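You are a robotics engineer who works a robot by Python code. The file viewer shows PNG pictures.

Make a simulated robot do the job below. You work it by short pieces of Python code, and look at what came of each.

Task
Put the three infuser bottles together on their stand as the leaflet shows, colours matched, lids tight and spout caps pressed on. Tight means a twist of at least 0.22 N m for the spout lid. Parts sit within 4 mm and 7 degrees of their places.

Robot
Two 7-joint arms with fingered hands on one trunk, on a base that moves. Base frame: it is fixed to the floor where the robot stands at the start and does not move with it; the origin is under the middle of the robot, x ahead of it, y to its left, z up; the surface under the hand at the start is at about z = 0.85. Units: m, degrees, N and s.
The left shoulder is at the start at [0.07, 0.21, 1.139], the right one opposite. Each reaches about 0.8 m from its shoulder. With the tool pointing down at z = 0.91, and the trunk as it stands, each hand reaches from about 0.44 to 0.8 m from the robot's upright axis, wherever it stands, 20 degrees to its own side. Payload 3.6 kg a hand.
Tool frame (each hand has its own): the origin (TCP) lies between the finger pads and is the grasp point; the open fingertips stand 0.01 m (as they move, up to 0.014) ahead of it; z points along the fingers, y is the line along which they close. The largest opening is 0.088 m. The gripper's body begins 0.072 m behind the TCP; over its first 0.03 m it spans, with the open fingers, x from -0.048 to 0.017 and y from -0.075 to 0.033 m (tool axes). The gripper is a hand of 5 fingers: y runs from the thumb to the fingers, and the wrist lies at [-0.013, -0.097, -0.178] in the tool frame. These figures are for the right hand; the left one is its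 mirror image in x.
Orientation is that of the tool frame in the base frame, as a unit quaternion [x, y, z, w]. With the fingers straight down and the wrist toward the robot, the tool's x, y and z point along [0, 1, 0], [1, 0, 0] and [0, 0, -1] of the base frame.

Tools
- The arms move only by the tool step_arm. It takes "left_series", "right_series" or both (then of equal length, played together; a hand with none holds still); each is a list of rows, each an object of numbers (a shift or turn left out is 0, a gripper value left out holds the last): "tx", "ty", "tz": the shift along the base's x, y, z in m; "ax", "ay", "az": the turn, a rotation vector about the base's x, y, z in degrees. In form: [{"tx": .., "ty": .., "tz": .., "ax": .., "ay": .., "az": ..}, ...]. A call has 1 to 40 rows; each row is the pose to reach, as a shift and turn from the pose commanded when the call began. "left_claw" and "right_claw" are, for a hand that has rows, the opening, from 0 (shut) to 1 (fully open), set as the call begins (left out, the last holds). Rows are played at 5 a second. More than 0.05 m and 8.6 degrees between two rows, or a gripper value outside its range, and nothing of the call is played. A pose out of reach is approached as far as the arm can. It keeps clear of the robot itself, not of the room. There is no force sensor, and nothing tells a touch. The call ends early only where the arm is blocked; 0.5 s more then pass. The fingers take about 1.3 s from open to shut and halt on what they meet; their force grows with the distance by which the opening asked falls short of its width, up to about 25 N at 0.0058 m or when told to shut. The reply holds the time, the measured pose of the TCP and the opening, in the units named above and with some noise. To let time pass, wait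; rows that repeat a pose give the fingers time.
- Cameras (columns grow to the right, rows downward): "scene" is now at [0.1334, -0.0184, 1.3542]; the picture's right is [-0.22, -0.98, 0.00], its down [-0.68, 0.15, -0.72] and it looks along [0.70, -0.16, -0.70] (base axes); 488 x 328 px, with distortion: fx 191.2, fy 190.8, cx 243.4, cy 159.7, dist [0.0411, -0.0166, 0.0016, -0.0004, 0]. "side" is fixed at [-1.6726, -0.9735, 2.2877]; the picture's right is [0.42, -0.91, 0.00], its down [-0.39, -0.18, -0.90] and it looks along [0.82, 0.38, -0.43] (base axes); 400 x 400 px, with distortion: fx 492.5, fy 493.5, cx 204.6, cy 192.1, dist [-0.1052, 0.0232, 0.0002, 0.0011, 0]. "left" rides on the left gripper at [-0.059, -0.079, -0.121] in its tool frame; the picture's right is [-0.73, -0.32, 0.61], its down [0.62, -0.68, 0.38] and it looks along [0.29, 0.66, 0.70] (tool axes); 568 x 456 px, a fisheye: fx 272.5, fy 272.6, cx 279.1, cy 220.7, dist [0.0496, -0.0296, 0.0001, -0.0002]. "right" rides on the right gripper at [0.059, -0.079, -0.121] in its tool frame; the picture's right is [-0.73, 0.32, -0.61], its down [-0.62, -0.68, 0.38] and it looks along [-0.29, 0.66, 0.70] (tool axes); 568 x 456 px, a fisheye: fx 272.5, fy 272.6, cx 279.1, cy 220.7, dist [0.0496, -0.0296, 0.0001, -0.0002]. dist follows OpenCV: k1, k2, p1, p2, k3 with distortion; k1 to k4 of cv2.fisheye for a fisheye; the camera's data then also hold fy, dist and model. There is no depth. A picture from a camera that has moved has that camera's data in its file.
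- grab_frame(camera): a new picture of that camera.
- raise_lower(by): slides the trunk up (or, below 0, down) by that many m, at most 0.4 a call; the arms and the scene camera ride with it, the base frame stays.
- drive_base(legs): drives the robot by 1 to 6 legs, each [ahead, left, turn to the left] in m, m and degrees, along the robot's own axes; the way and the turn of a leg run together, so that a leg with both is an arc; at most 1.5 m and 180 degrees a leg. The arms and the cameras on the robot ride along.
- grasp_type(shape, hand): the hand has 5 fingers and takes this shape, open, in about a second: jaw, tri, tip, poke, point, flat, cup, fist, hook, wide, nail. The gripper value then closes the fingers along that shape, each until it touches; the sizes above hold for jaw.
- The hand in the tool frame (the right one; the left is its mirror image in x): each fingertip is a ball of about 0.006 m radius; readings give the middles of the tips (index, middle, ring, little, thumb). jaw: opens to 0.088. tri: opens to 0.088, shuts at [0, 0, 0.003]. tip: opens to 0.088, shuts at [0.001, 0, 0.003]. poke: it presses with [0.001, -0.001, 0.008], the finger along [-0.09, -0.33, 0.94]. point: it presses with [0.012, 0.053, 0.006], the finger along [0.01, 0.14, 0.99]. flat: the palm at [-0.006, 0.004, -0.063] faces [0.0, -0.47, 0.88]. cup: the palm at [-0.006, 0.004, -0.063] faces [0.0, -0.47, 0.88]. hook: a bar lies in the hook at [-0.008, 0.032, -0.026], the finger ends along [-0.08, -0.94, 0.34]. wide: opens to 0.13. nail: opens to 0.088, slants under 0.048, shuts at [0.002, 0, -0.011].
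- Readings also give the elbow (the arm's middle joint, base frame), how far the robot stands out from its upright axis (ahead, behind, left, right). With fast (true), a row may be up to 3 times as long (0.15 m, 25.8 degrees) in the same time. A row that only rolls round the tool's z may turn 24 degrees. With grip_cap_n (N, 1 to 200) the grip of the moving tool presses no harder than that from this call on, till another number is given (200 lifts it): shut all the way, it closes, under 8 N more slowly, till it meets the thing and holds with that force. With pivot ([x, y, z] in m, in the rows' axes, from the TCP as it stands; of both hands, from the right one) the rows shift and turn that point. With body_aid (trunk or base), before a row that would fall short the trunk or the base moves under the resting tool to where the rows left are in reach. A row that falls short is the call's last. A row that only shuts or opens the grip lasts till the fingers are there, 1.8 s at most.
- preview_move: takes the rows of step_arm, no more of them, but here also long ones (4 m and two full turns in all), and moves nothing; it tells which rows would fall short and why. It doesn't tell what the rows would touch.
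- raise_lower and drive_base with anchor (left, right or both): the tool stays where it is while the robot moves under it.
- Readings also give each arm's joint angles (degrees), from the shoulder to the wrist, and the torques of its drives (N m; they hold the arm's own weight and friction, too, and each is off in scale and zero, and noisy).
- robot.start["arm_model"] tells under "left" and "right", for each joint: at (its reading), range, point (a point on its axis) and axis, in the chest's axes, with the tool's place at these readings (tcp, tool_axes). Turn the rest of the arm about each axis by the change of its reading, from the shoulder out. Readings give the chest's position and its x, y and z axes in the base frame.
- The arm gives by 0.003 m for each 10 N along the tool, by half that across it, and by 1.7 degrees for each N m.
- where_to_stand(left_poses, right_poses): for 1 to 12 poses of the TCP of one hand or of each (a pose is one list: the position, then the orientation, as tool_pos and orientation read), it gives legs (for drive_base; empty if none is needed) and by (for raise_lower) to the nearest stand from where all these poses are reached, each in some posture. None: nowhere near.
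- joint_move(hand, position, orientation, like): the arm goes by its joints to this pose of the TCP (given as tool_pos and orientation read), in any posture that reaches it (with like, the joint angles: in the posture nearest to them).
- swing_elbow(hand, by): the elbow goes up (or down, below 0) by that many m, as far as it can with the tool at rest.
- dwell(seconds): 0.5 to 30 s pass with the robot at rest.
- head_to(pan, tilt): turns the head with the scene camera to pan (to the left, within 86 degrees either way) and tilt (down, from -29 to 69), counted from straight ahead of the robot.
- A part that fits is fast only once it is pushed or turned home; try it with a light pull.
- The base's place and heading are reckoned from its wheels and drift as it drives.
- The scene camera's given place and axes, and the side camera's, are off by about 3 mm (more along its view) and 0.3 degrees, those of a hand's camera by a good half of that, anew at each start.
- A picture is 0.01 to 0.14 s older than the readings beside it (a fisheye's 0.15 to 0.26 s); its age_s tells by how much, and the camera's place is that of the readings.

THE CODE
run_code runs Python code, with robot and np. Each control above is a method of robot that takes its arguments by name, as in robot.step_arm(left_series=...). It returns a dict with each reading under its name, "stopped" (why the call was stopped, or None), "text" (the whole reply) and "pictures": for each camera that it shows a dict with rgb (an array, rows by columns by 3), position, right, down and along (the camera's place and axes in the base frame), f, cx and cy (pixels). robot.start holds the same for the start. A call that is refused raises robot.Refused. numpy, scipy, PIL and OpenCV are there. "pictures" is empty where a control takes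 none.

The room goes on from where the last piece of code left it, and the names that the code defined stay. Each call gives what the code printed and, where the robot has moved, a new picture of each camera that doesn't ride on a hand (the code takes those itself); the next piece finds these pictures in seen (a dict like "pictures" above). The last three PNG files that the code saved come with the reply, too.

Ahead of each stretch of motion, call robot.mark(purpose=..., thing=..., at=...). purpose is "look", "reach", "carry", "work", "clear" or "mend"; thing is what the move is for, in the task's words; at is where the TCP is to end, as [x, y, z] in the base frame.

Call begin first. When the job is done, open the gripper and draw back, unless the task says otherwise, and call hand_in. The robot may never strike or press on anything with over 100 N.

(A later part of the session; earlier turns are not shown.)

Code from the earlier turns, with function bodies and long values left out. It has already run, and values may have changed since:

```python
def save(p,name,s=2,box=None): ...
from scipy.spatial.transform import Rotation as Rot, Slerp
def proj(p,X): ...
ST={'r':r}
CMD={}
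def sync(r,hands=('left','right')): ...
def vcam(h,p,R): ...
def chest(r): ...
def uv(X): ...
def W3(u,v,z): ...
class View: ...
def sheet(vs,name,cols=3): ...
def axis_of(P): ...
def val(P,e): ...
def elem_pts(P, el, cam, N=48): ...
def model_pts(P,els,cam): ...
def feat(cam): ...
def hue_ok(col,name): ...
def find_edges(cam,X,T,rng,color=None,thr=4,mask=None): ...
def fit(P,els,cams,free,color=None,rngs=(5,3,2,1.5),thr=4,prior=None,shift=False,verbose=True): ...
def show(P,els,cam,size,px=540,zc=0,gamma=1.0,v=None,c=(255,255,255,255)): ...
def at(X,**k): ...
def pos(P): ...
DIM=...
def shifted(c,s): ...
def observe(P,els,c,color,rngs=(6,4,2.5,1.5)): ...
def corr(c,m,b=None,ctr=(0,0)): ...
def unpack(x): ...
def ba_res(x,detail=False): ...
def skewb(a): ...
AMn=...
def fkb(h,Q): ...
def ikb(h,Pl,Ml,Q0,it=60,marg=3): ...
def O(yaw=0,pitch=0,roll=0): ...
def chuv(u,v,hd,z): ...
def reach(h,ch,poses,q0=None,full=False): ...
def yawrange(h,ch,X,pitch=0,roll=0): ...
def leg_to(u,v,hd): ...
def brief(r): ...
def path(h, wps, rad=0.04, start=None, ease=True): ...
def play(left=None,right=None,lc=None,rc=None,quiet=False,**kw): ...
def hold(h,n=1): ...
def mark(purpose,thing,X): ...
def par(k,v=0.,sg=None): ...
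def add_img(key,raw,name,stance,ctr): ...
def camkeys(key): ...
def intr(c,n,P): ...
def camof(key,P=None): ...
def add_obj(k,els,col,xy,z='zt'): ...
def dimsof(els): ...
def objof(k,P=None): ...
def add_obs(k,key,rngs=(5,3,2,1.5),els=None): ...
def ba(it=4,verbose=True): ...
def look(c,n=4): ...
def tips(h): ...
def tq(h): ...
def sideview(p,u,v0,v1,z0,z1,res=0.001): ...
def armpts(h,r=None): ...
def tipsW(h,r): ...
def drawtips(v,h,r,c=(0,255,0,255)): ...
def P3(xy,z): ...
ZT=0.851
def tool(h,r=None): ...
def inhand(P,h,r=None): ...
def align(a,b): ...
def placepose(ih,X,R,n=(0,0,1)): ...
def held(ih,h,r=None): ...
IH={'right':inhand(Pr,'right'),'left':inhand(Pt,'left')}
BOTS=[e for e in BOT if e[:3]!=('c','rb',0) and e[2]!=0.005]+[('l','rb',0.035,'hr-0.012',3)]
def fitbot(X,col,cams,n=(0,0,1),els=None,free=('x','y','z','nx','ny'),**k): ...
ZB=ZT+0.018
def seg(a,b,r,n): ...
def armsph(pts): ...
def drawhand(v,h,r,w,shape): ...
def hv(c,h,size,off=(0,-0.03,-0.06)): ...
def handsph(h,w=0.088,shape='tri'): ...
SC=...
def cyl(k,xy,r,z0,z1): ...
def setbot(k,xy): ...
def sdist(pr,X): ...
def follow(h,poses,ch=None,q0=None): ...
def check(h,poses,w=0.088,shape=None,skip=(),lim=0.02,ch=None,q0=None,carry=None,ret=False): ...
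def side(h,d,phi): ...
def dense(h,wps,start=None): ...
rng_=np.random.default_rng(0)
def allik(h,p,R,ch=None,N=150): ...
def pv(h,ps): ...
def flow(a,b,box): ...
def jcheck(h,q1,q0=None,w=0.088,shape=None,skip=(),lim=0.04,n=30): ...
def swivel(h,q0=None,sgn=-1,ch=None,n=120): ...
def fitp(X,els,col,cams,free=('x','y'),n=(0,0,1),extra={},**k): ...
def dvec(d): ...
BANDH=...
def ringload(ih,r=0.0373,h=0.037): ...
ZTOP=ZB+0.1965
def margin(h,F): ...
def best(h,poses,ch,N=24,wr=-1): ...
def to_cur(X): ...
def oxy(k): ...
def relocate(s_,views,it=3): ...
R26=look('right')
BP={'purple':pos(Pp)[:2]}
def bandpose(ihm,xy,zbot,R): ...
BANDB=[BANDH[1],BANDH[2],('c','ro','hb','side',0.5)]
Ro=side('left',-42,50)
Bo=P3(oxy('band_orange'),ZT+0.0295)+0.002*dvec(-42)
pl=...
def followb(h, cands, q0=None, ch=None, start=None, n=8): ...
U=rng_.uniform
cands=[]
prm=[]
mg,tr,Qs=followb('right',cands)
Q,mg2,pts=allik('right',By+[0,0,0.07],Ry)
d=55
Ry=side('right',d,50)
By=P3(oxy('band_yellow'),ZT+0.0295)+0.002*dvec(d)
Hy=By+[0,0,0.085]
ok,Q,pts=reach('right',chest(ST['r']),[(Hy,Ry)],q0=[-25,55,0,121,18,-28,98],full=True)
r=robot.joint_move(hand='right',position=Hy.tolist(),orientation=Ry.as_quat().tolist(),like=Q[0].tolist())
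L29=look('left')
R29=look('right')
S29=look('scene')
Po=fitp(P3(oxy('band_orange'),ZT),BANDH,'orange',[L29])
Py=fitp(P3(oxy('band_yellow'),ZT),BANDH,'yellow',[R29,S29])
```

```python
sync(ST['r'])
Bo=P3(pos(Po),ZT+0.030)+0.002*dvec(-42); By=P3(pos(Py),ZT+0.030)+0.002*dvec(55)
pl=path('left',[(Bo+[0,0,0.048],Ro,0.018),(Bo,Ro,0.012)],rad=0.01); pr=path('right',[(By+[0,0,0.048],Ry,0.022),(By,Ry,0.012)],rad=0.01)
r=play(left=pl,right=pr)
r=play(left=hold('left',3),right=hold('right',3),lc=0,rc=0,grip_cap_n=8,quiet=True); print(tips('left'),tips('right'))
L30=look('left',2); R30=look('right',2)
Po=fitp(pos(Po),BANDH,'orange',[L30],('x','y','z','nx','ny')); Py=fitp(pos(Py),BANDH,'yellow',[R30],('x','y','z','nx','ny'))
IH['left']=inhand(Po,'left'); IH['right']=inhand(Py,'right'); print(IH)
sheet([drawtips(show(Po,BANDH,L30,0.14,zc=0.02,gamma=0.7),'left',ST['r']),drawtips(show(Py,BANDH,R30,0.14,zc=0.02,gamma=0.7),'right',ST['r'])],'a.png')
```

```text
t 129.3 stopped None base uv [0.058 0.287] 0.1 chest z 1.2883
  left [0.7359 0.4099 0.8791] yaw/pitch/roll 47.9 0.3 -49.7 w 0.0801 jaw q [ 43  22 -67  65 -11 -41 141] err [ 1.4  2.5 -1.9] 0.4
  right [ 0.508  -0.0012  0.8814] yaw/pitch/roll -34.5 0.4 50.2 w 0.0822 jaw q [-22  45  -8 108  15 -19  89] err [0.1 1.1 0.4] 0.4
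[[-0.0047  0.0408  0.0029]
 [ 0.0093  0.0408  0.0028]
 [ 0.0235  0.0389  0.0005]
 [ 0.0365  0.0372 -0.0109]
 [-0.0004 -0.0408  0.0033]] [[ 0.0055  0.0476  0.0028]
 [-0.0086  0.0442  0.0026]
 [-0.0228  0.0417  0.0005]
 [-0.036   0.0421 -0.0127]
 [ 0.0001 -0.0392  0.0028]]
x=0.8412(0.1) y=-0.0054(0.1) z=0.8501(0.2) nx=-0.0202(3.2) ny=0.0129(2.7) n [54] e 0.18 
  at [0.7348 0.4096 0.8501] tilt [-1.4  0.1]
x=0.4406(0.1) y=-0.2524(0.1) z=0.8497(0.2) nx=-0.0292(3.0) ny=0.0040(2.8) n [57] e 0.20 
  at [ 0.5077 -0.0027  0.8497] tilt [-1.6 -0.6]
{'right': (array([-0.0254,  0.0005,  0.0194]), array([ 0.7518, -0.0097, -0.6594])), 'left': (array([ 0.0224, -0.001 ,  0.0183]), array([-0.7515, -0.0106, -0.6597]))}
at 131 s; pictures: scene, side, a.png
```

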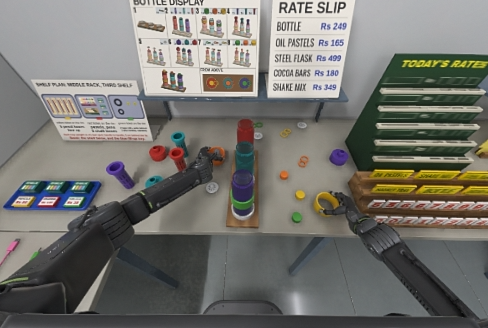

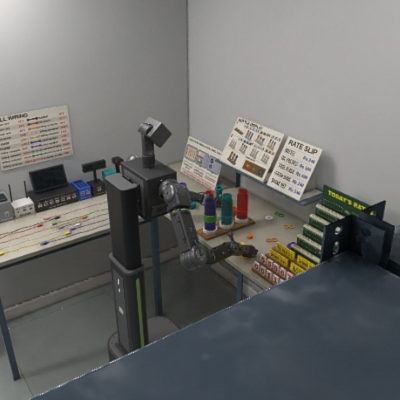

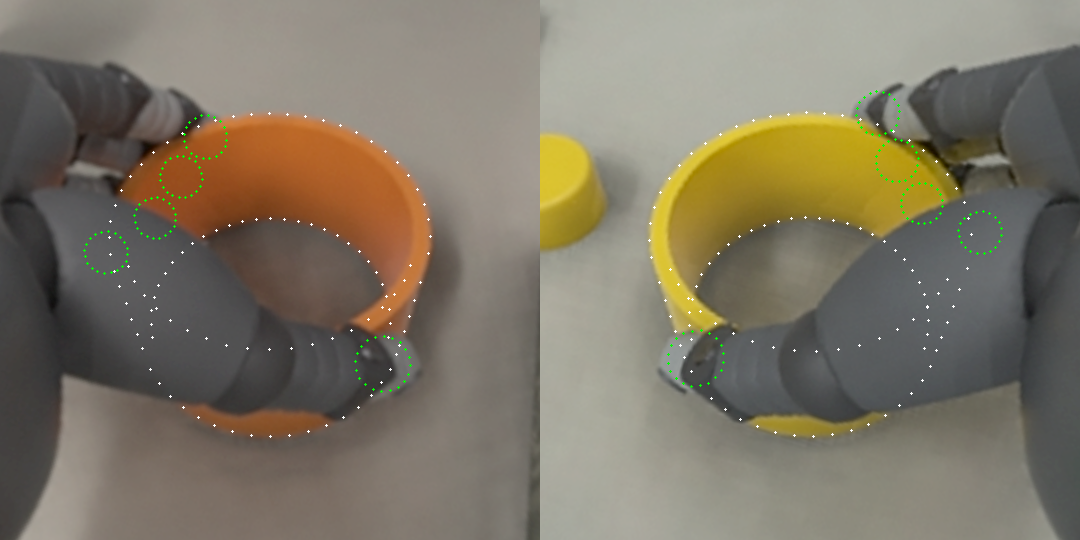

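```python
sync(ST['r'])
for k in ('band_orange','band_yellow'): SC.pop(k,None)
Rt=side('left',-90,50); p,R=placepose(IH['left'],P3(oxy('sT'),ZTOP+0.015),Rt)
pl=path('left',[(CMD['left'][0]+[0,0,0.13],Ro,0.03),(W3(0.675,0.385,1.13),side('left',-60,50),0.035),(p+[0,0,0.025],R,0.03),(p,R,0.012)],rad=0.035)
pr=path('right',[(CMD['right'][0]+[0,0,0.08],Ry,0.02),(W3(0.66,0.10,1.12),side('right',80,50),0.022)],rad=0.04)
check('left',pl,w=0.075,lim=0.03,skip=('table',),carry=ringload(IH['left'])); check('right',pr,w=0.075,lim=0.03,skip=('table',),carry=ringload(IH['right'])); print(pv('left',pl),pv('right',pr))
mark('carry','orange band',p-[0,0,0.135])
r=play(left=pl,right=pr,lc=0,rc=0,grip_cap_n=10); print(tips('left'),tips('right'))
L31=look('left'); R31=look('right'); S31=look('scene')
X,n=held(IH['left'],'left'); Po=fitp(X,BANDH,'orange',[L31,S31,R31],('x','y','z','nx','ny'),n,rngs=(6,4,3,2,1.5)); print(inhand(Po,'left'))
Pt=fitbot(P3(oxy('sT'),ZB),'teal',[R31,S29,R26,L31],els=BOTS,free=('x','y','z'))
sheet([show(Po,BANDH,c,0.14,zc=0.02,gamma=0.7) for c in (L31,S31,R31)]+[show(Pt,BOTS,c,0.25,zc=0.13) for c in (L31,S31,R31)],'a.png')
```

```text
left 16 rows; ik fails [] q end [64, 40, -71, 109, 49, -44, 90] | teal.neck:load 16@15, board:load 25@0
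right 16 rows; ik fails [] q end [42, 50, -34, 100, 68, -49, 57] | 
every row is in reach every row is in reach
t 134.7 stopped None base uv [0.058 0.287] 0.1 chest z 1.2867
  left [0.5994 0.2829 1.1109] yaw/pitch/roll 0.4 -0.7 -48.9 w 0.069 jaw q [ 64  40 -71 111  48 -45  91] err [-1.1 -2.   1.5] 0.3
  right [0.659  0.0995 1.1201] yaw/pitch/roll -10.8 -0.5 49.9 w 0.0719 jaw q [ 41  50 -33 101  67 -50  59] err [-1.  -0.5  0.1] 0.5
[[-0.005   0.04    0.003 ]
 [ 0.0097  0.0398  0.0038]
 [ 0.0235  0.0389  0.0005]
 [ 0.0365  0.0372 -0.0109]
 [-0.0004 -0.0408  0.0033]] [[ 0.0055  0.0476  0.0028]
 [-0.0103  0.0446  0.004 ]
 [-0.0228  0.0417  0.0005]
 [-0.036   0.0421 -0.0127]
 [ 0.0007 -0.037   0.0037]]
x=0.6617(0.1) y=-0.0452(0.1) z=1.0811(0.1) nx=0.0166(2.9) ny=-0.0235(3.0) n [61, 93, 87] e 0.29 
  at [0.5982 0.2865 1.0811] tilt [ 1.5 -0.7]
(array([ 0.0248, -0.001 ,  0.0169]), array([-0.7619,  0.0178, -0.6474]))
x=0.6638(0.1) y=-0.0462(0.1) z=0.8685(0.2) n [33, 36, 48, 22] e 0.24 
  bottom [0.6005 0.2867 0.8685] top [0.6005 0.2867 1.0651] tilt [0. 0.]
at 135 s; pictures: scene, side, a.png
```

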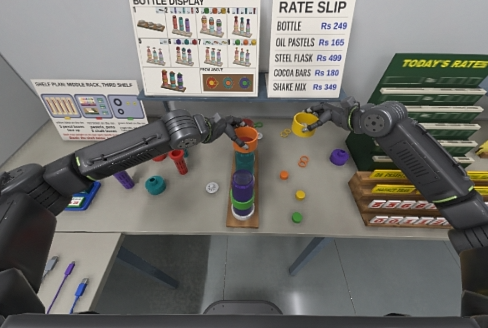

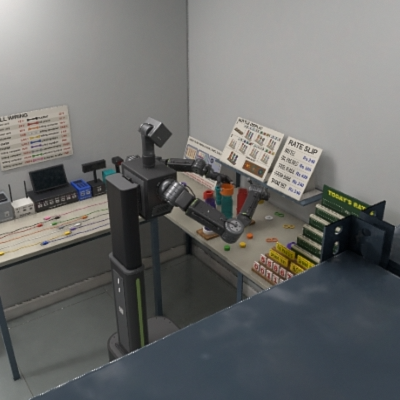

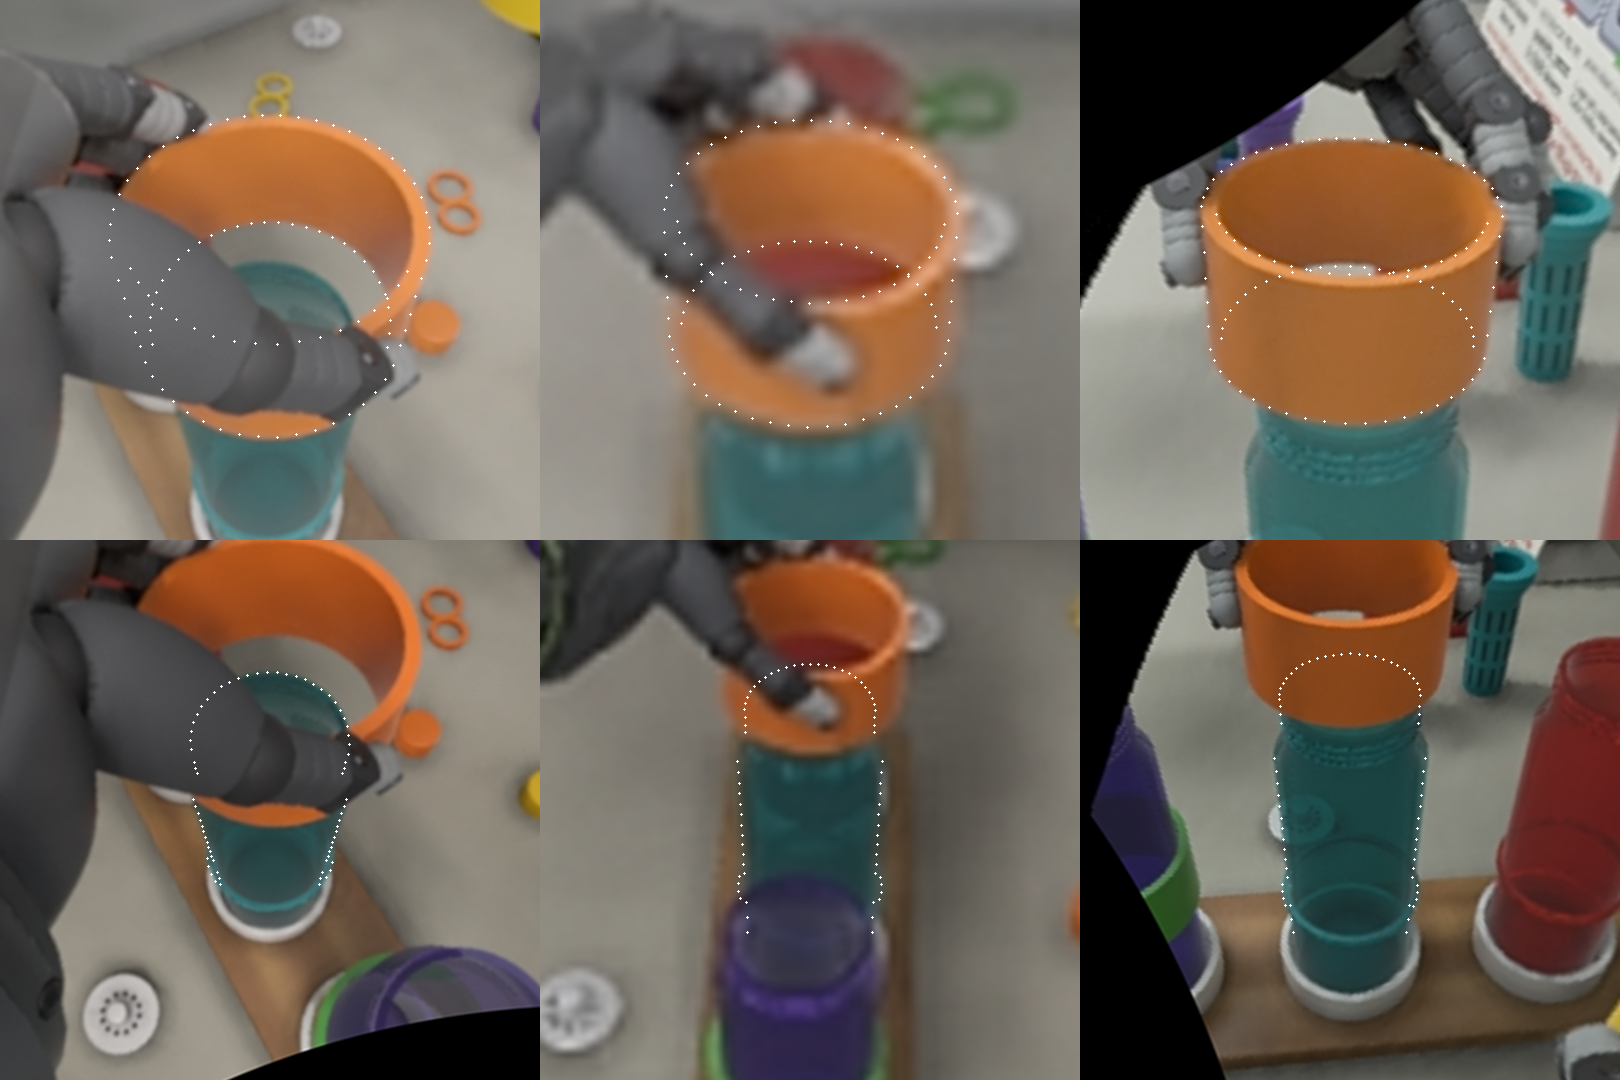

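```python
BP['teal']=pos(Pt)[:2]; setbot('teal',BP['teal'])
sync(ST['r']); IH['left']=inhand(Po,'left'); ZRID=ZB+0.074
p,R=placepose(IH['left'],P3(BP['teal'],ZRID+0.002),CMD['left'][1])
pl=path('left',[(p+[0,0,0.122],R,0.008),(p+[0,0,0.07],R,0.014),(p,R,0.016)],rad=0.005); check('left',pl,w=0.072)
r=play(left=pl); print(tips('left'))
L32=look('left',2); R32=look('right',2); S32=look('scene',2)
X,n=held(IH['left'],'left'); Po=fitp(X,BANDB,'orange',[L32,R32],('x','y','z'),n); print('band above board',Po['z']-ZB)
X,n=held(IH['right'],'right'); Py=fitp(X,BANDH,'yellow',[R32,S32,L32],('x','y','z','nx','ny'),n,rngs=(8,6,4,3,2,1.5)); print(inhand(Py,'right'))
sheet([show(Po,BANDB,c,0.25,zc=0.03,gamma=0.7) for c in (L32,R32)]+[show(Py,BANDH,c,0.14,zc=0.02,gamma=0.7) for c in (R32,S32,L32)],'a.png')
```

```text
left 11 rows; ik fails [] q end [49, 37, -74, 98, 32, -28, 91] | teal:palm 2@9, teal.neck:palm 6@7, teal.ridge:tip 11@10
t 137.5 stopped None base uv [0.058 0.287] 0.1 chest z 1.289
  left [0.6005 0.2839 0.9734] yaw/pitch/roll -1.3 1.4 -49.7 w 0.0676 jaw q [ 49  37 -74  98  32 -28  91] err [-0.4  0.5 -1.5] 0.2
  right [0.6593 0.1    1.1202] yaw/pitch/roll -10.3 -0.4 50.0 w 0.0715 jaw q [ 41  50 -33 101  68 -50  58] err [0.3 0.5 0.1] 0.4
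[[-0.005   0.04    0.003 ]
 [ 0.009   0.04    0.0034]
 [ 0.0245  0.0402  0.    ]
 [ 0.0365  0.0372 -0.0109]
 [-0.0004 -0.0408  0.0033]]
x=0.6634(0.2) y=-0.0466(0.2) z=0.9458(0.4) n [19, 45] e 0.44 
  at [0.6003 0.2861 0.9458] tilt [0.1 0.1]
band above board 0.07678233085490638
x=0.6239(0.1) y=-0.2384(0.1) z=1.0870(0.1) nx=0.0148(2.3) ny=-0.0425(2.7) n [55, 93, 78] e 0.29 
  at [0.6604 0.0997 1.087 ] tilt [ 1.9 -1.7]
(array([-0.0255,  0.0013,  0.0213]), array([ 0.7499,  0.034 , -0.6607]))
at 137 s; pictures: scene, side, a.png
```

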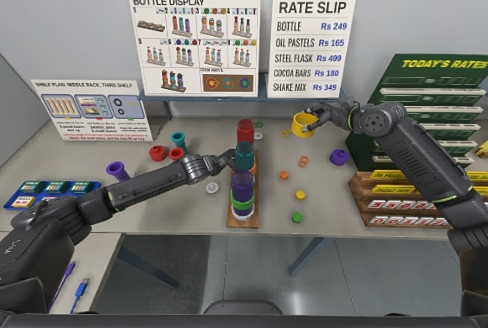

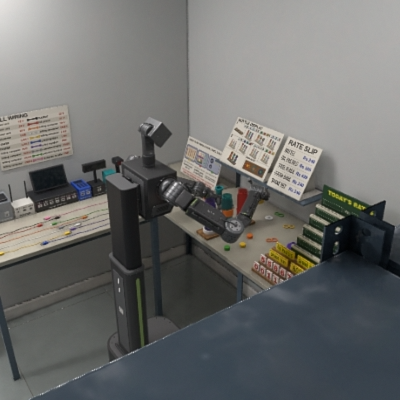

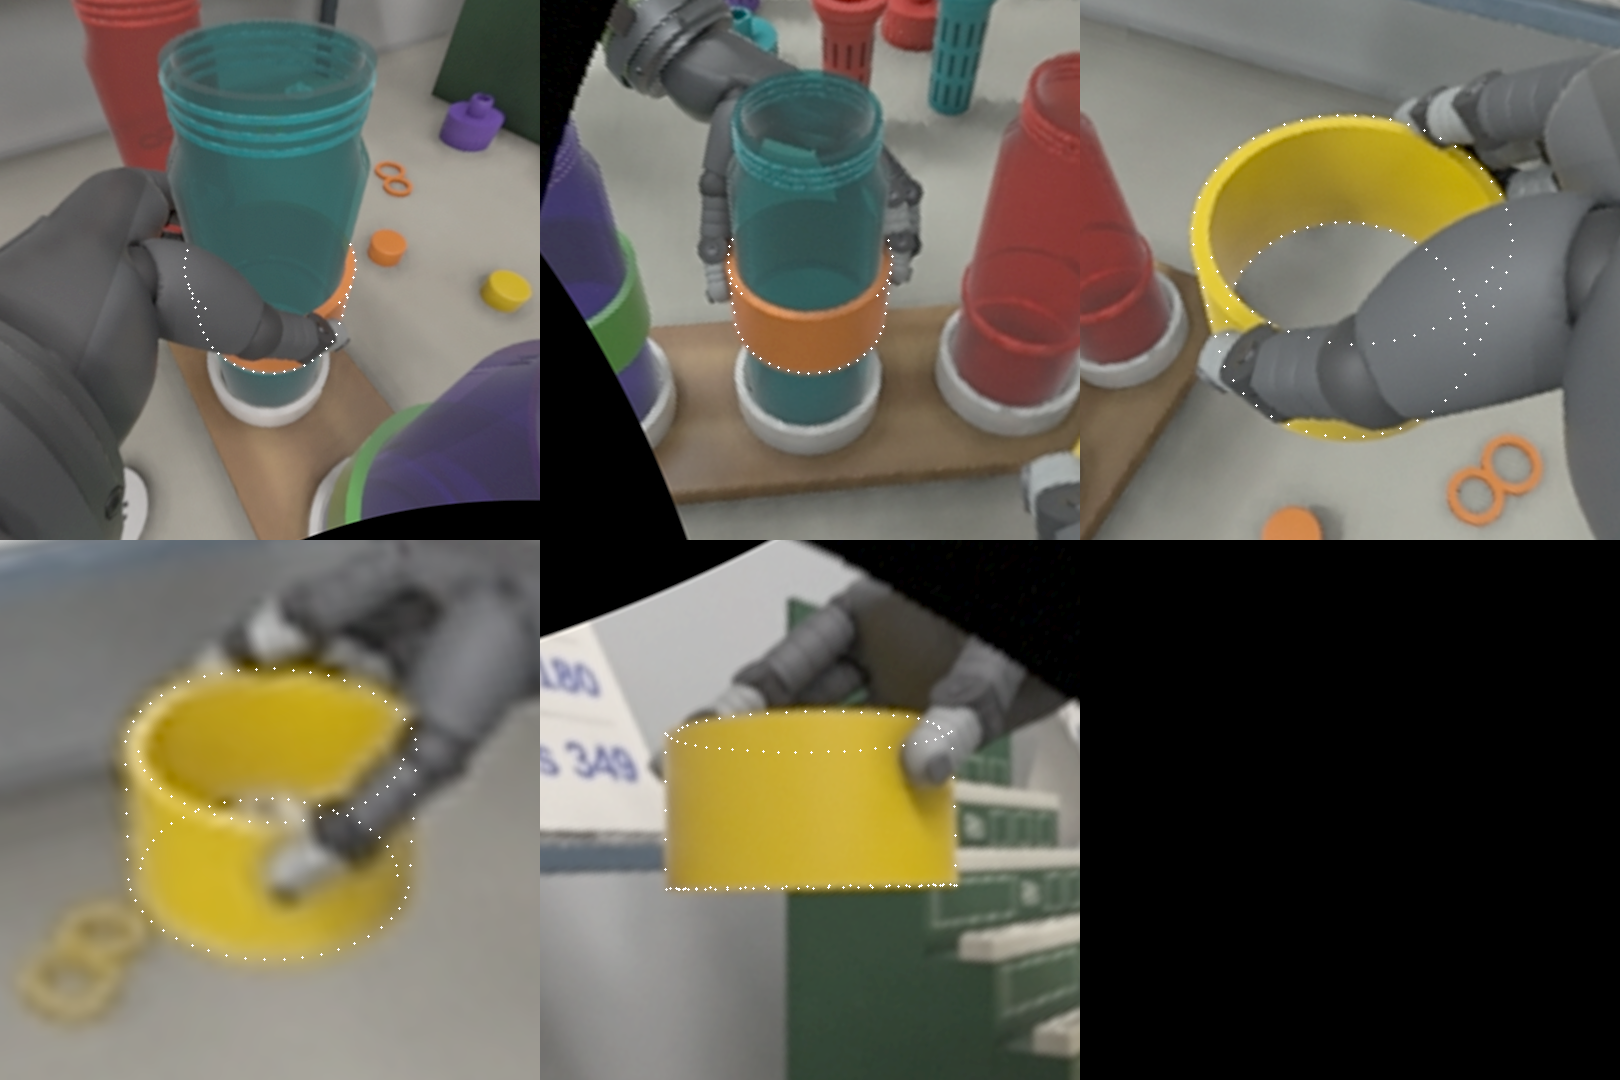

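```python
IH['right']=inhand(Py,'right')
mark('clear','orange band',W3(0.6,0.39,1.02))
r=play(left=hold('left',2),lc=1,quiet=True)
cyl('teal.band',BP['teal'],0.0373,ZRID,ZRID+0.04)
sync(ST['r'])
RI=O(-45); HI=P3(oxy('inf_red'),1.01)
pl=path('left',[(CMD['left'][0]-0.085*dvec(-90)+[0,0,0.03],CMD['left'][1],0.025),(P3(oxy('inf_red'),1.06)+W3(-0.01,-0.04,0),O(-40,0,-10),0.035),(HI,RI,0.02)],rad=0.03)
p,R=placepose(IH['right'],P3(oxy('sR'),ZTOP+0.015),side('right',88,50))
pr=hold('right',4)+path('right',[(p+[0,0,0.025]-0.03*dvec(88),R,0.022),(p,R,0.012)],rad=0.02)
check('left',pl,lim=0.03); check('right',pr,w=0.075,lim=0.03,carry=ringload(IH['right'])); print(pv('left',pl),pv('right',pr))
mark('carry','yellow band',p-[0,0,0.135])
r=play(left=pl,right=pr); print(tips('right'))
L33=look('left'); R33=look('right'); S33=look('scene')
X,n=held(IH['right'],'right'); Py=fitp(X,BANDH,'yellow',[R33,S33,L33],('x','y','z','nx','ny'),n,rngs=(6,4,3,2,1.5)); print(inhand(Py,'right'))
Pr=fitbot(P3(oxy('sR'),ZB),'red',[R32,R26,L33,R33,S29],els=BOTS,free=('x','y','z'))
sheet([show(Py,BANDH,c,0.14,zc=0.02,gamma=0.7) for c in (L33,S33,R33)]+[show(Pr,BOTS,c,0.25,zc=0.13) for c in (L33,R33)]+[View(L29,P3(oxy('inf_teal'),0.95),0.08,540)],'a.png'); save(L33,'l.png',1.5)
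```

```text
left 15 rows; ik fails [] q end [81, 52, -94, 78, 103, -43, -26] | teal.band:tip 7@0, teal:tip 12@0, teal.ridge:tip 20@0, teal.neck:palm 20@0, purple.band:thumb 21@0, red:finger 24@0, purple:thumb 26@0
right 16 rows; ik fails [] q end [54, 22, -45, 83, 53, -50, 58] | red.neck:load 16@15
every row is in reach every row is in reach
t 148.8 stopped None base uv [0.058 0.287] 0.1 chest z 1.2904
  left [0.6617 0.5416 1.0104] yaw/pitch/roll -44.9 0.2 0.1 w 0.0806 jaw q [ 80  52 -93  79 101 -43 -25] err [0.2 0.5 0.4] 0.3
  right [0.7127 0.2821 1.1132] yaw/pitch/roll 0.4 3.2 48.7 w 0.0696 jaw q [ 54  23 -46  83  53 -50  59] err [ 1.4 -1.  -0.4] 0.2
[[ 0.0057  0.0472  0.0027]
 [-0.01    0.0434  0.004 ]
 [-0.0233  0.0407  0.    ]
 [-0.036   0.0421 -0.0127]
 [ 0.0007 -0.037   0.0037]]
x=0.7594(0.2) y=-0.1082(0.1) z=1.0785(0.2) nx=0.0334(3.6) ny=-0.0040(4.5) n [59, 91, 6] e 0.29 
  at [0.7142 0.2798 1.0785] tilt [1.8 0.7]
(array([-0.0276,  0.0003,  0.0212]), array([ 0.7589,  0.0674, -0.6477]))
x=0.7609(0.1) y=-0.1039(0.1) z=0.8686(0.1) n [69, 60, 39, 47, 49] e 0.27 
  bottom [0.7134 0.2843 0.8686] top [0.7134 0.2843 1.0652] tilt [0. 0.]
at 152 s; pictures: scene, side, a.png, l.png
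```

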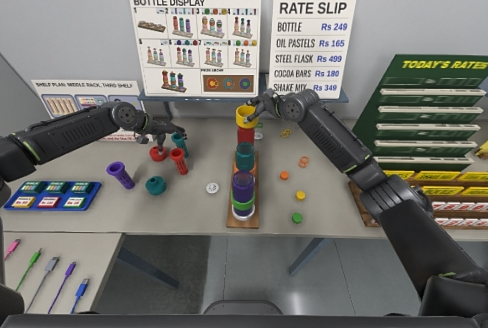

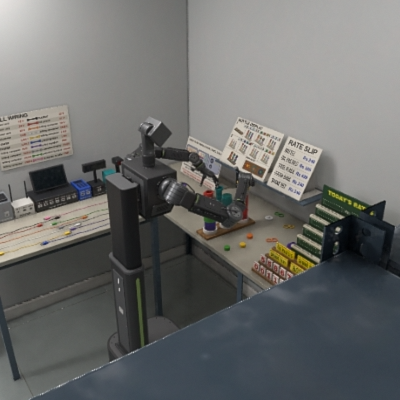

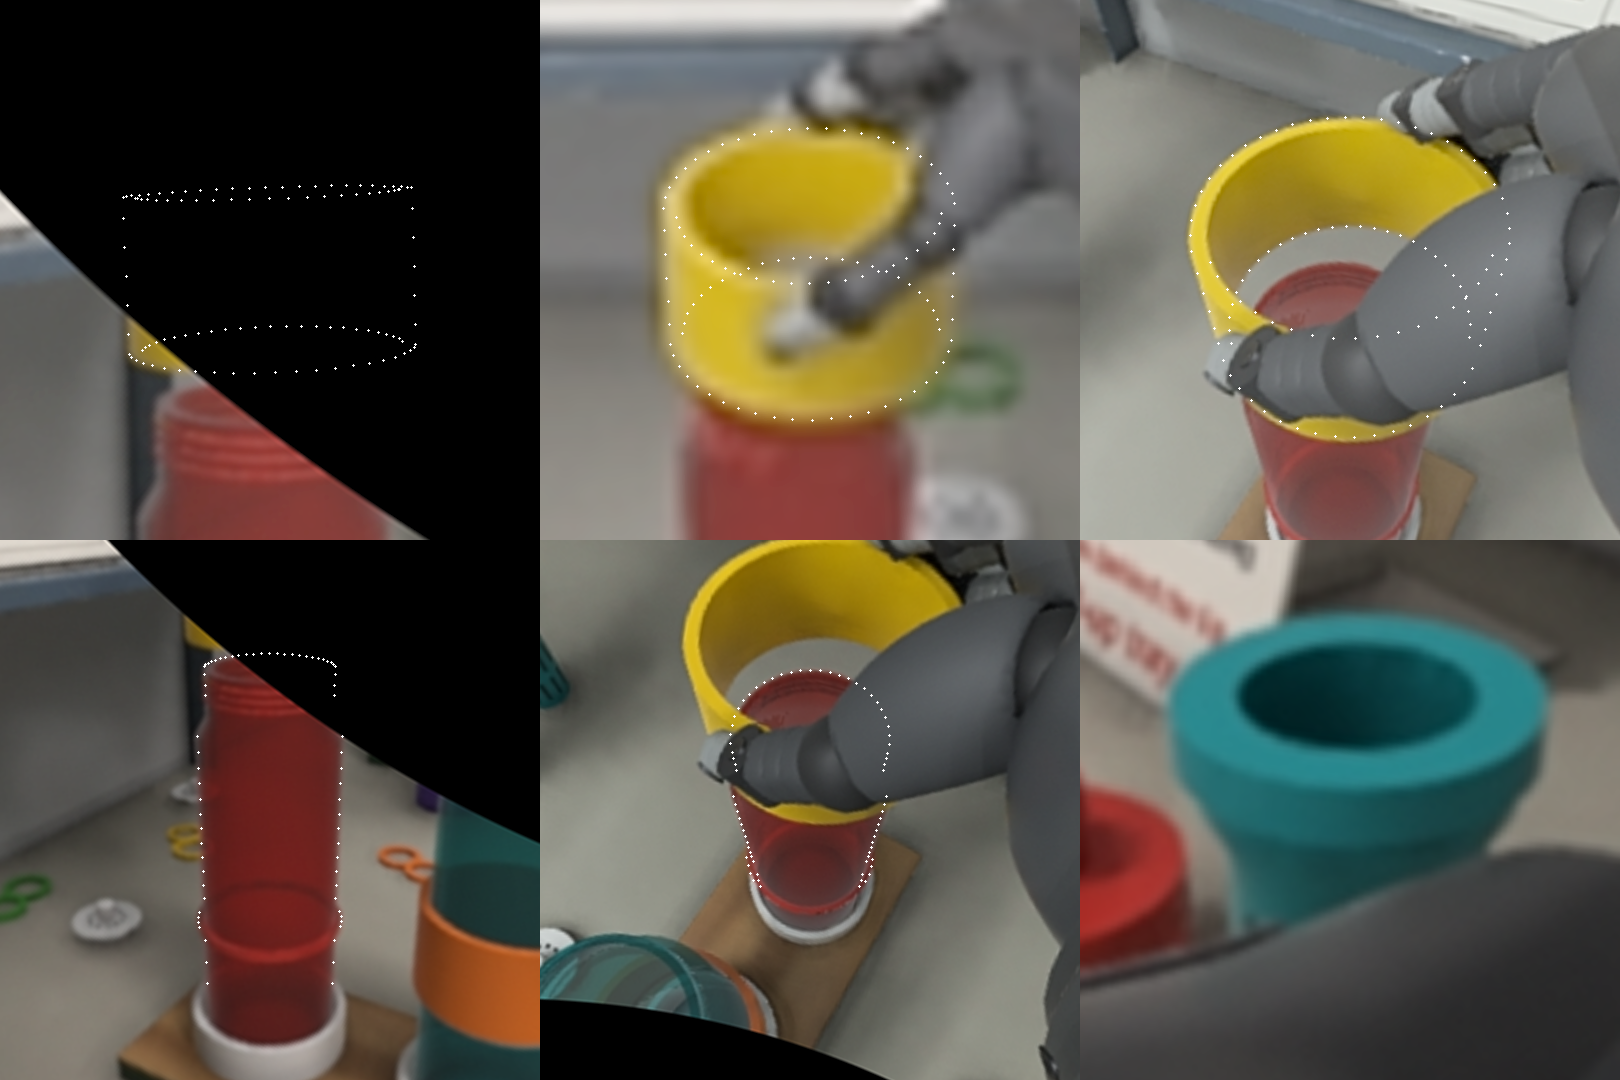

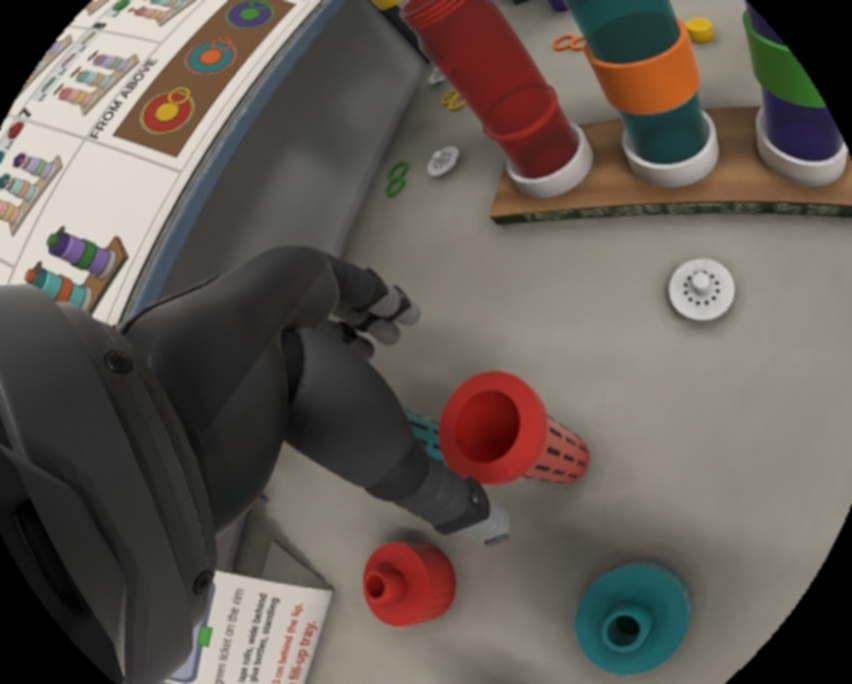

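```python
BP['red']=pos(Pr)[:2]; setbot('red',BP['red'])
sync(ST['r']); IH['right']=inhand(Py,'right')
p,R=placepose(IH['right'],P3(BP['red'],ZRID+0.002),CMD['right'][1])
pr=path('right',[(p+[0,0,0.122],R,0.007),(p+[0,0,0.07],R,0.014),(p,R,0.016)],rad=0.005); check('right',pr,w=0.072)
r=play(right=pr); print(tips('right'))
L34=look('left',2); R34=look('right',2)
X,n=held(IH['right'],'right'); Py=fitp(X,BANDB,'yellow',[L34,R34],('x','y','z'),n); print('band above board',Py['z']-ZB)
INF2=[('c','rf','Hi','far'),('c','rt',0,'near'),('l','rt',0.005,0.04,5),('c','rin','Hi','all')]
Pi=fitp(P3(oxy('inf_red'),ZT),INF2,'red',[L34,S29,R32],('x','y','Hi','rf','rin')); print(uv(oxy('inf_red')))
sheet([show(Py,BANDB,c,0.25,zc=0.03,gamma=0.7) for c in (L34,R34)]+[show(Pi,INF2,L34,0.12,zc=0.1)],'a.png')
```

```text
right 11 rows; ik fails [] q end [45, 19, -50, 70, 56, -31, 45] | red:finger 1@8, red.neck:finger 5@7, red.ridge:tip 16@10
t 156.8 stopped None base uv [0.058 0.287] 0.1 chest z 1.2911
  left [0.6613 0.5414 1.0113] yaw/pitch/roll -44.9 0.2 0.1 w 0.0806 jaw q [ 80  52 -93  79 101 -43 -25] err [-0.3 -0.2  0.9] 0.0
  right [0.7114 0.2862 0.9825] yaw/pitch/roll 2.2 5.6 49.2 w 0.0697 jaw q [ 44  20 -48  72  54 -32  46] err [0.6 0.1 2.8] 0.3
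[[ 0.0047  0.0476  0.0032]
 [-0.0085  0.0433  0.0031]
 [-0.0221  0.0411  0.0017]
 [-0.036   0.0421 -0.0127]
 [ 0.002  -0.0356  0.0032]]
x=0.7609(0.1) y=-0.1058(0.3) z=0.9496(0.2) n [43, 9] e 0.28 
  at [0.7144 0.2826 0.9496] tilt [0.2 0.2]
band above board 0.08057321403788542
x=0.8429(0.1) y=0.1450(0.1) Hi=0.1187(0.1) rf=0.0268(0.1) rin=0.0172(0.0) n [106, 73, 73] e 0.22 
  at [0.6622 0.5413 0.851 ] tilt [0. 0.]
[0.6615 0.5411]
at 158 s; pictures: scene, side, a.png
```

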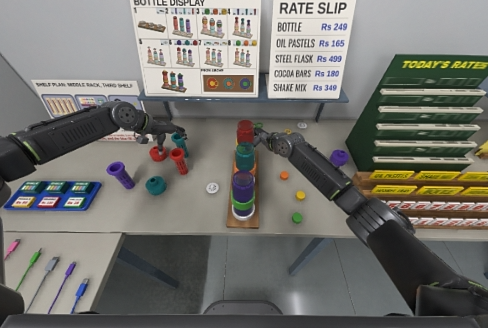

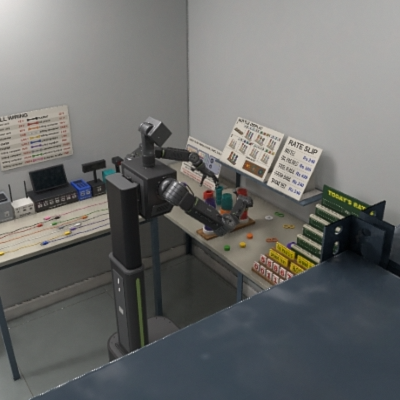

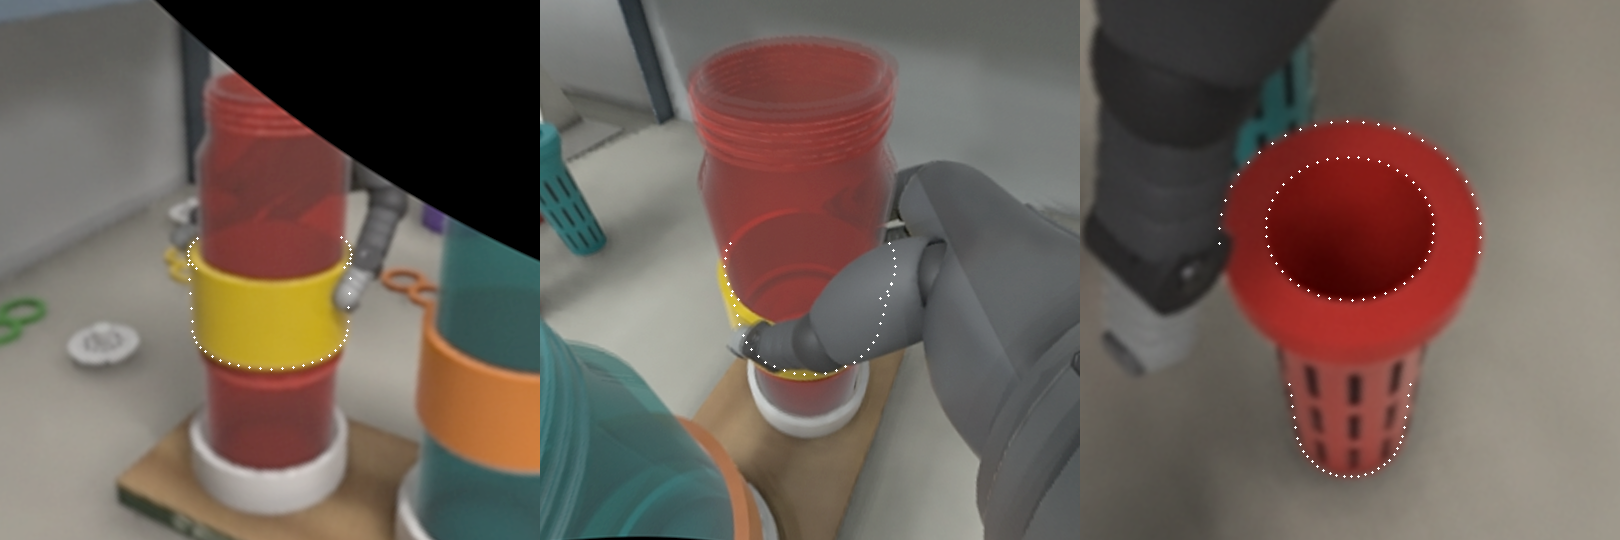

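```python
mark('clear','yellow band',W3(0.68,0.15,1.05))
p,R=CMD['right']
r=play(right=[(p-[0,0,0.002],R),(p-[0,0,0.003],R),(p-[0,0,0.003],R)],rc=1); print(tips('right'))
r=robot.grasp_type(shape='tri',hand='left'); ST['r']=r; print(tips('left'))
L35=look('left'); R35=look('right'); S35=look('scene')
Py=fitp(P3(BP['red'],ZRID),BANDB,'yellow',[L35,R35],('x','y','z')); print('band above board',Py['z']-ZB)
BOTU=[('c','rn','H','far'),('l','rb','hr+0.048','H-0.03',8),('l','rn','H-0.012','H-0.003',3)]
Pr=fitbot(P3(BP['red'],ZB),'red',[R35,L35,S35],els=BOTU,free=('x','y','z'))
sheet([show(Py,BANDB,c,0.25,zc=0.03,gamma=0.7) for c in (L35,R35)]+[show(Pr,BOTU,R35,0.2,zc=0.15)],'a.png')
```

```text
t 159.6 stopped None base uv [0.058 0.287] 0.1 chest z 1.291
  left [0.6615 0.5417 1.0112] yaw/pitch/roll -44.9 0.2 -0.0 w 0.0806 jaw q [ 80  52 -93  79 101 -43 -25] err [-0.1  0.   0.8] 0.1
  right [0.7116 0.2856 0.9769] yaw/pitch/roll 1.9 5.3 49.1 w 0.0811 jaw q [ 44  19 -48  71  55 -32  46] err [ 0.8 -0.5  0.2] 0.5
[[ 0.0045  0.0489  0.0018]
 [-0.0092  0.0505  0.0026]
 [-0.0229  0.0502 -0.0002]
 [-0.0363  0.0475 -0.0155]
 [-0.0003 -0.0499  0.0005]]
[[-0.0072  0.0497  0.0022]
 [ 0.0073  0.0499  0.0031]
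 [ 0.0204 -0.0058 -0.0421]
 [ 0.0314 -0.0083 -0.0462]
 [ 0.0001 -0.0506  0.0011]]
x=0.7628(0.2) y=-0.1041(0.1) z=0.9431(0.2) n [48, 12] e 0.29 
  at [0.7152 0.285  0.9431] tilt [0. 0.]
band above board 0.0741142717948362
x=0.7619(0.2) y=-0.1024(0.1) z=0.8676(0.1) n [37, 16, 47] e 0.28 
  bottom [0.7135 0.2861 0.8676] top [0.7135 0.2861 1.0643] tilt [0. 0.]
at 164 s; pictures: scene, side, a.png
```

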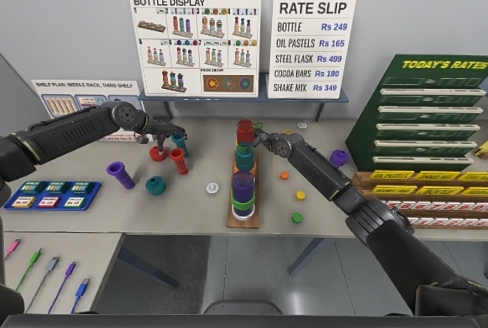

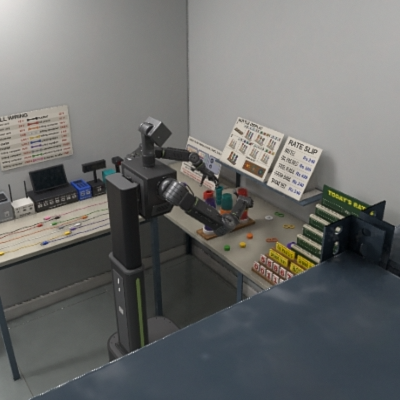

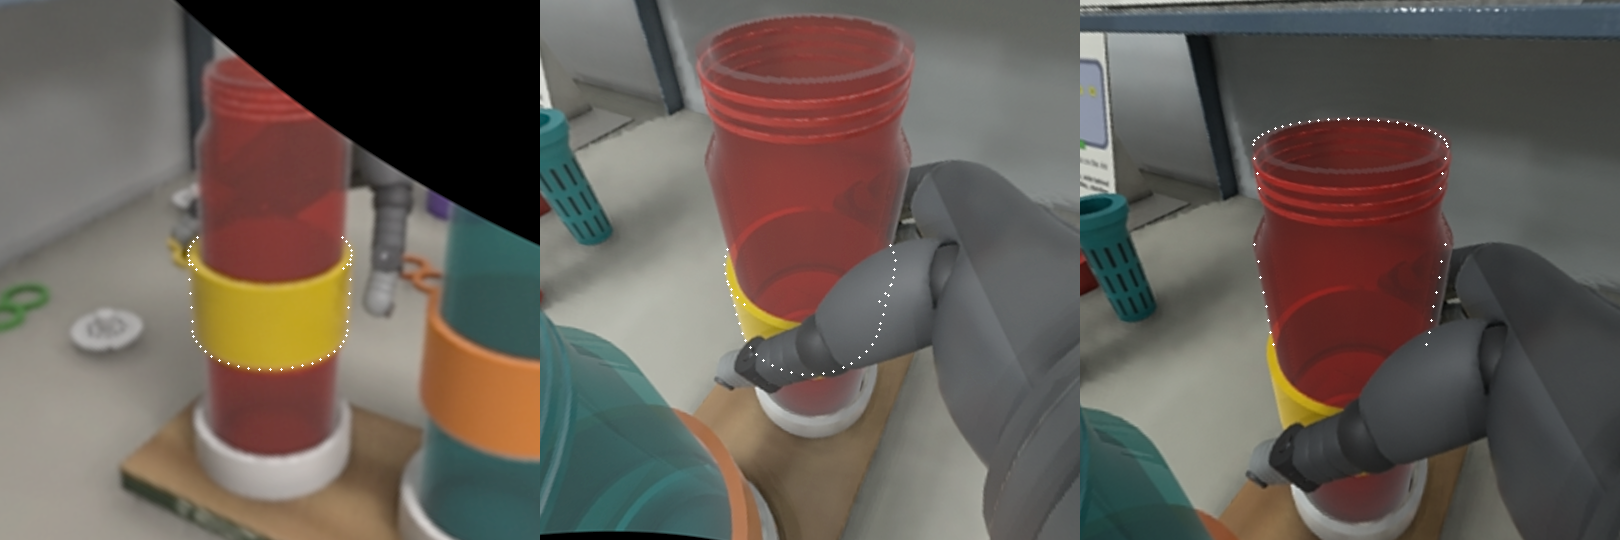

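```python
cyl('red.band',BP['red'],0.0373,ZRID,ZRID+0.04)
sync(ST['r'])
RV=side('right',98,50); PV=W3(0.61,0.11,1.08)
v=vcam('right',PV,RV); print([proj(v,[P3(BP[k],ZTOP),P3(BP[k],ZTOP+0.13)]).round().tolist() for k in BP])
pr=path('right',[(CMD['right'][0]-0.09*dvec(90)+[0,0,0.025],CMD['right'][1],0.022),(PV,RV,0.03)],rad=0.03); check('right',pr,lim=0.03)
GI=P3(pos(Pi),ZT+0.1185)
pl=path('left',[(GI+[0,0,0.018],RI,0.008),(GI,RI,0.006)],rad=0.005)
mark('reach','red infuser',GI)
r=play(left=pl,right=pr,lc=0.76); print(tips('left')[[0,1,4]])
r=play(left=hold('left',3),lc=0,grip_cap_n=6,quiet=True); print(tips('left')[[0,1,4]])
L36=look('left'); R36=look('right'); S36=look('scene')
INFH=[('c','rf','Hi','far'),('c','rt',0,'near'),('l','rt',0.005,0.08,10),('c','rin','Hi','all')]
DIM.update(Hi=0.1185,rf=0.0268,rin=0.0171)
Pi=fitp(pos(Pi),INFH,'red',[L36,S36],('x','y','z','nx','ny')); print(inhand(Pi,'left'))
sheet([drawtips(show(Pi,INFH,c,0.15,zc=0.08,gamma=0.7),'left',ST['r']) for c in (L36,S36,R36)],'a.png'); save(R36,'r.png',1.5)
```

```text
[[[32.0, 319.0], [-63.0, 210.0]], [[112.0, 232.0], [41.0, 113.0]], [[185.0, 166.0], [144.0, 58.0]]]
right 11 rows; ik fails [] q end [37, 54, -37, 98, 93, -47, 28] | red.band:tip 5@0, red:tip 10@0, teal.band:thumb 17@0, red.neck:palm 18@0, teal:thumb 22@0, red.ridge:tip 23@0
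t 167.9 stopped None base uv [0.058 0.287] 0.1 chest z 1.2871
  left [0.6632 0.5397 0.9694] yaw/pitch/roll -44.9 0.3 0.2 w 0.066 tri q [ 75  50 -93  75 102 -40 -29] err [ 1.  -1.5 -0.1] 0.3
  right [0.6085 0.1088 1.0798] yaw/pitch/roll 7.8 0.1 49.8 w 0.0788 jaw q [ 38  55 -38  99  93 -46  29] err [-1.5 -1.2 -0.2] 0.3
[[-0.0072  0.0388  0.0037]
 [ 0.0068  0.0391  0.0033]
 [-0.0006 -0.0404  0.0024]]
[[-0.0084  0.031   0.0024]
 [ 0.0084  0.032   0.0027]
 [-0.0012 -0.0295  0.0016]]
x=0.8404(0.2) y=0.1428(0.1) z=0.8510(0.2) nx=0.0245(1.3) ny=-0.0031(1.3) n [87, 104] e 0.23 
  at [0.6611 0.5381 0.851 ] tilt [1.3 0.5]
(array([-0.0031, -0.0004,  0.1183]), array([ 0.0245,  0.0119, -0.9996]))
at 173 s; pictures: scene, side, a.png, r.png
```

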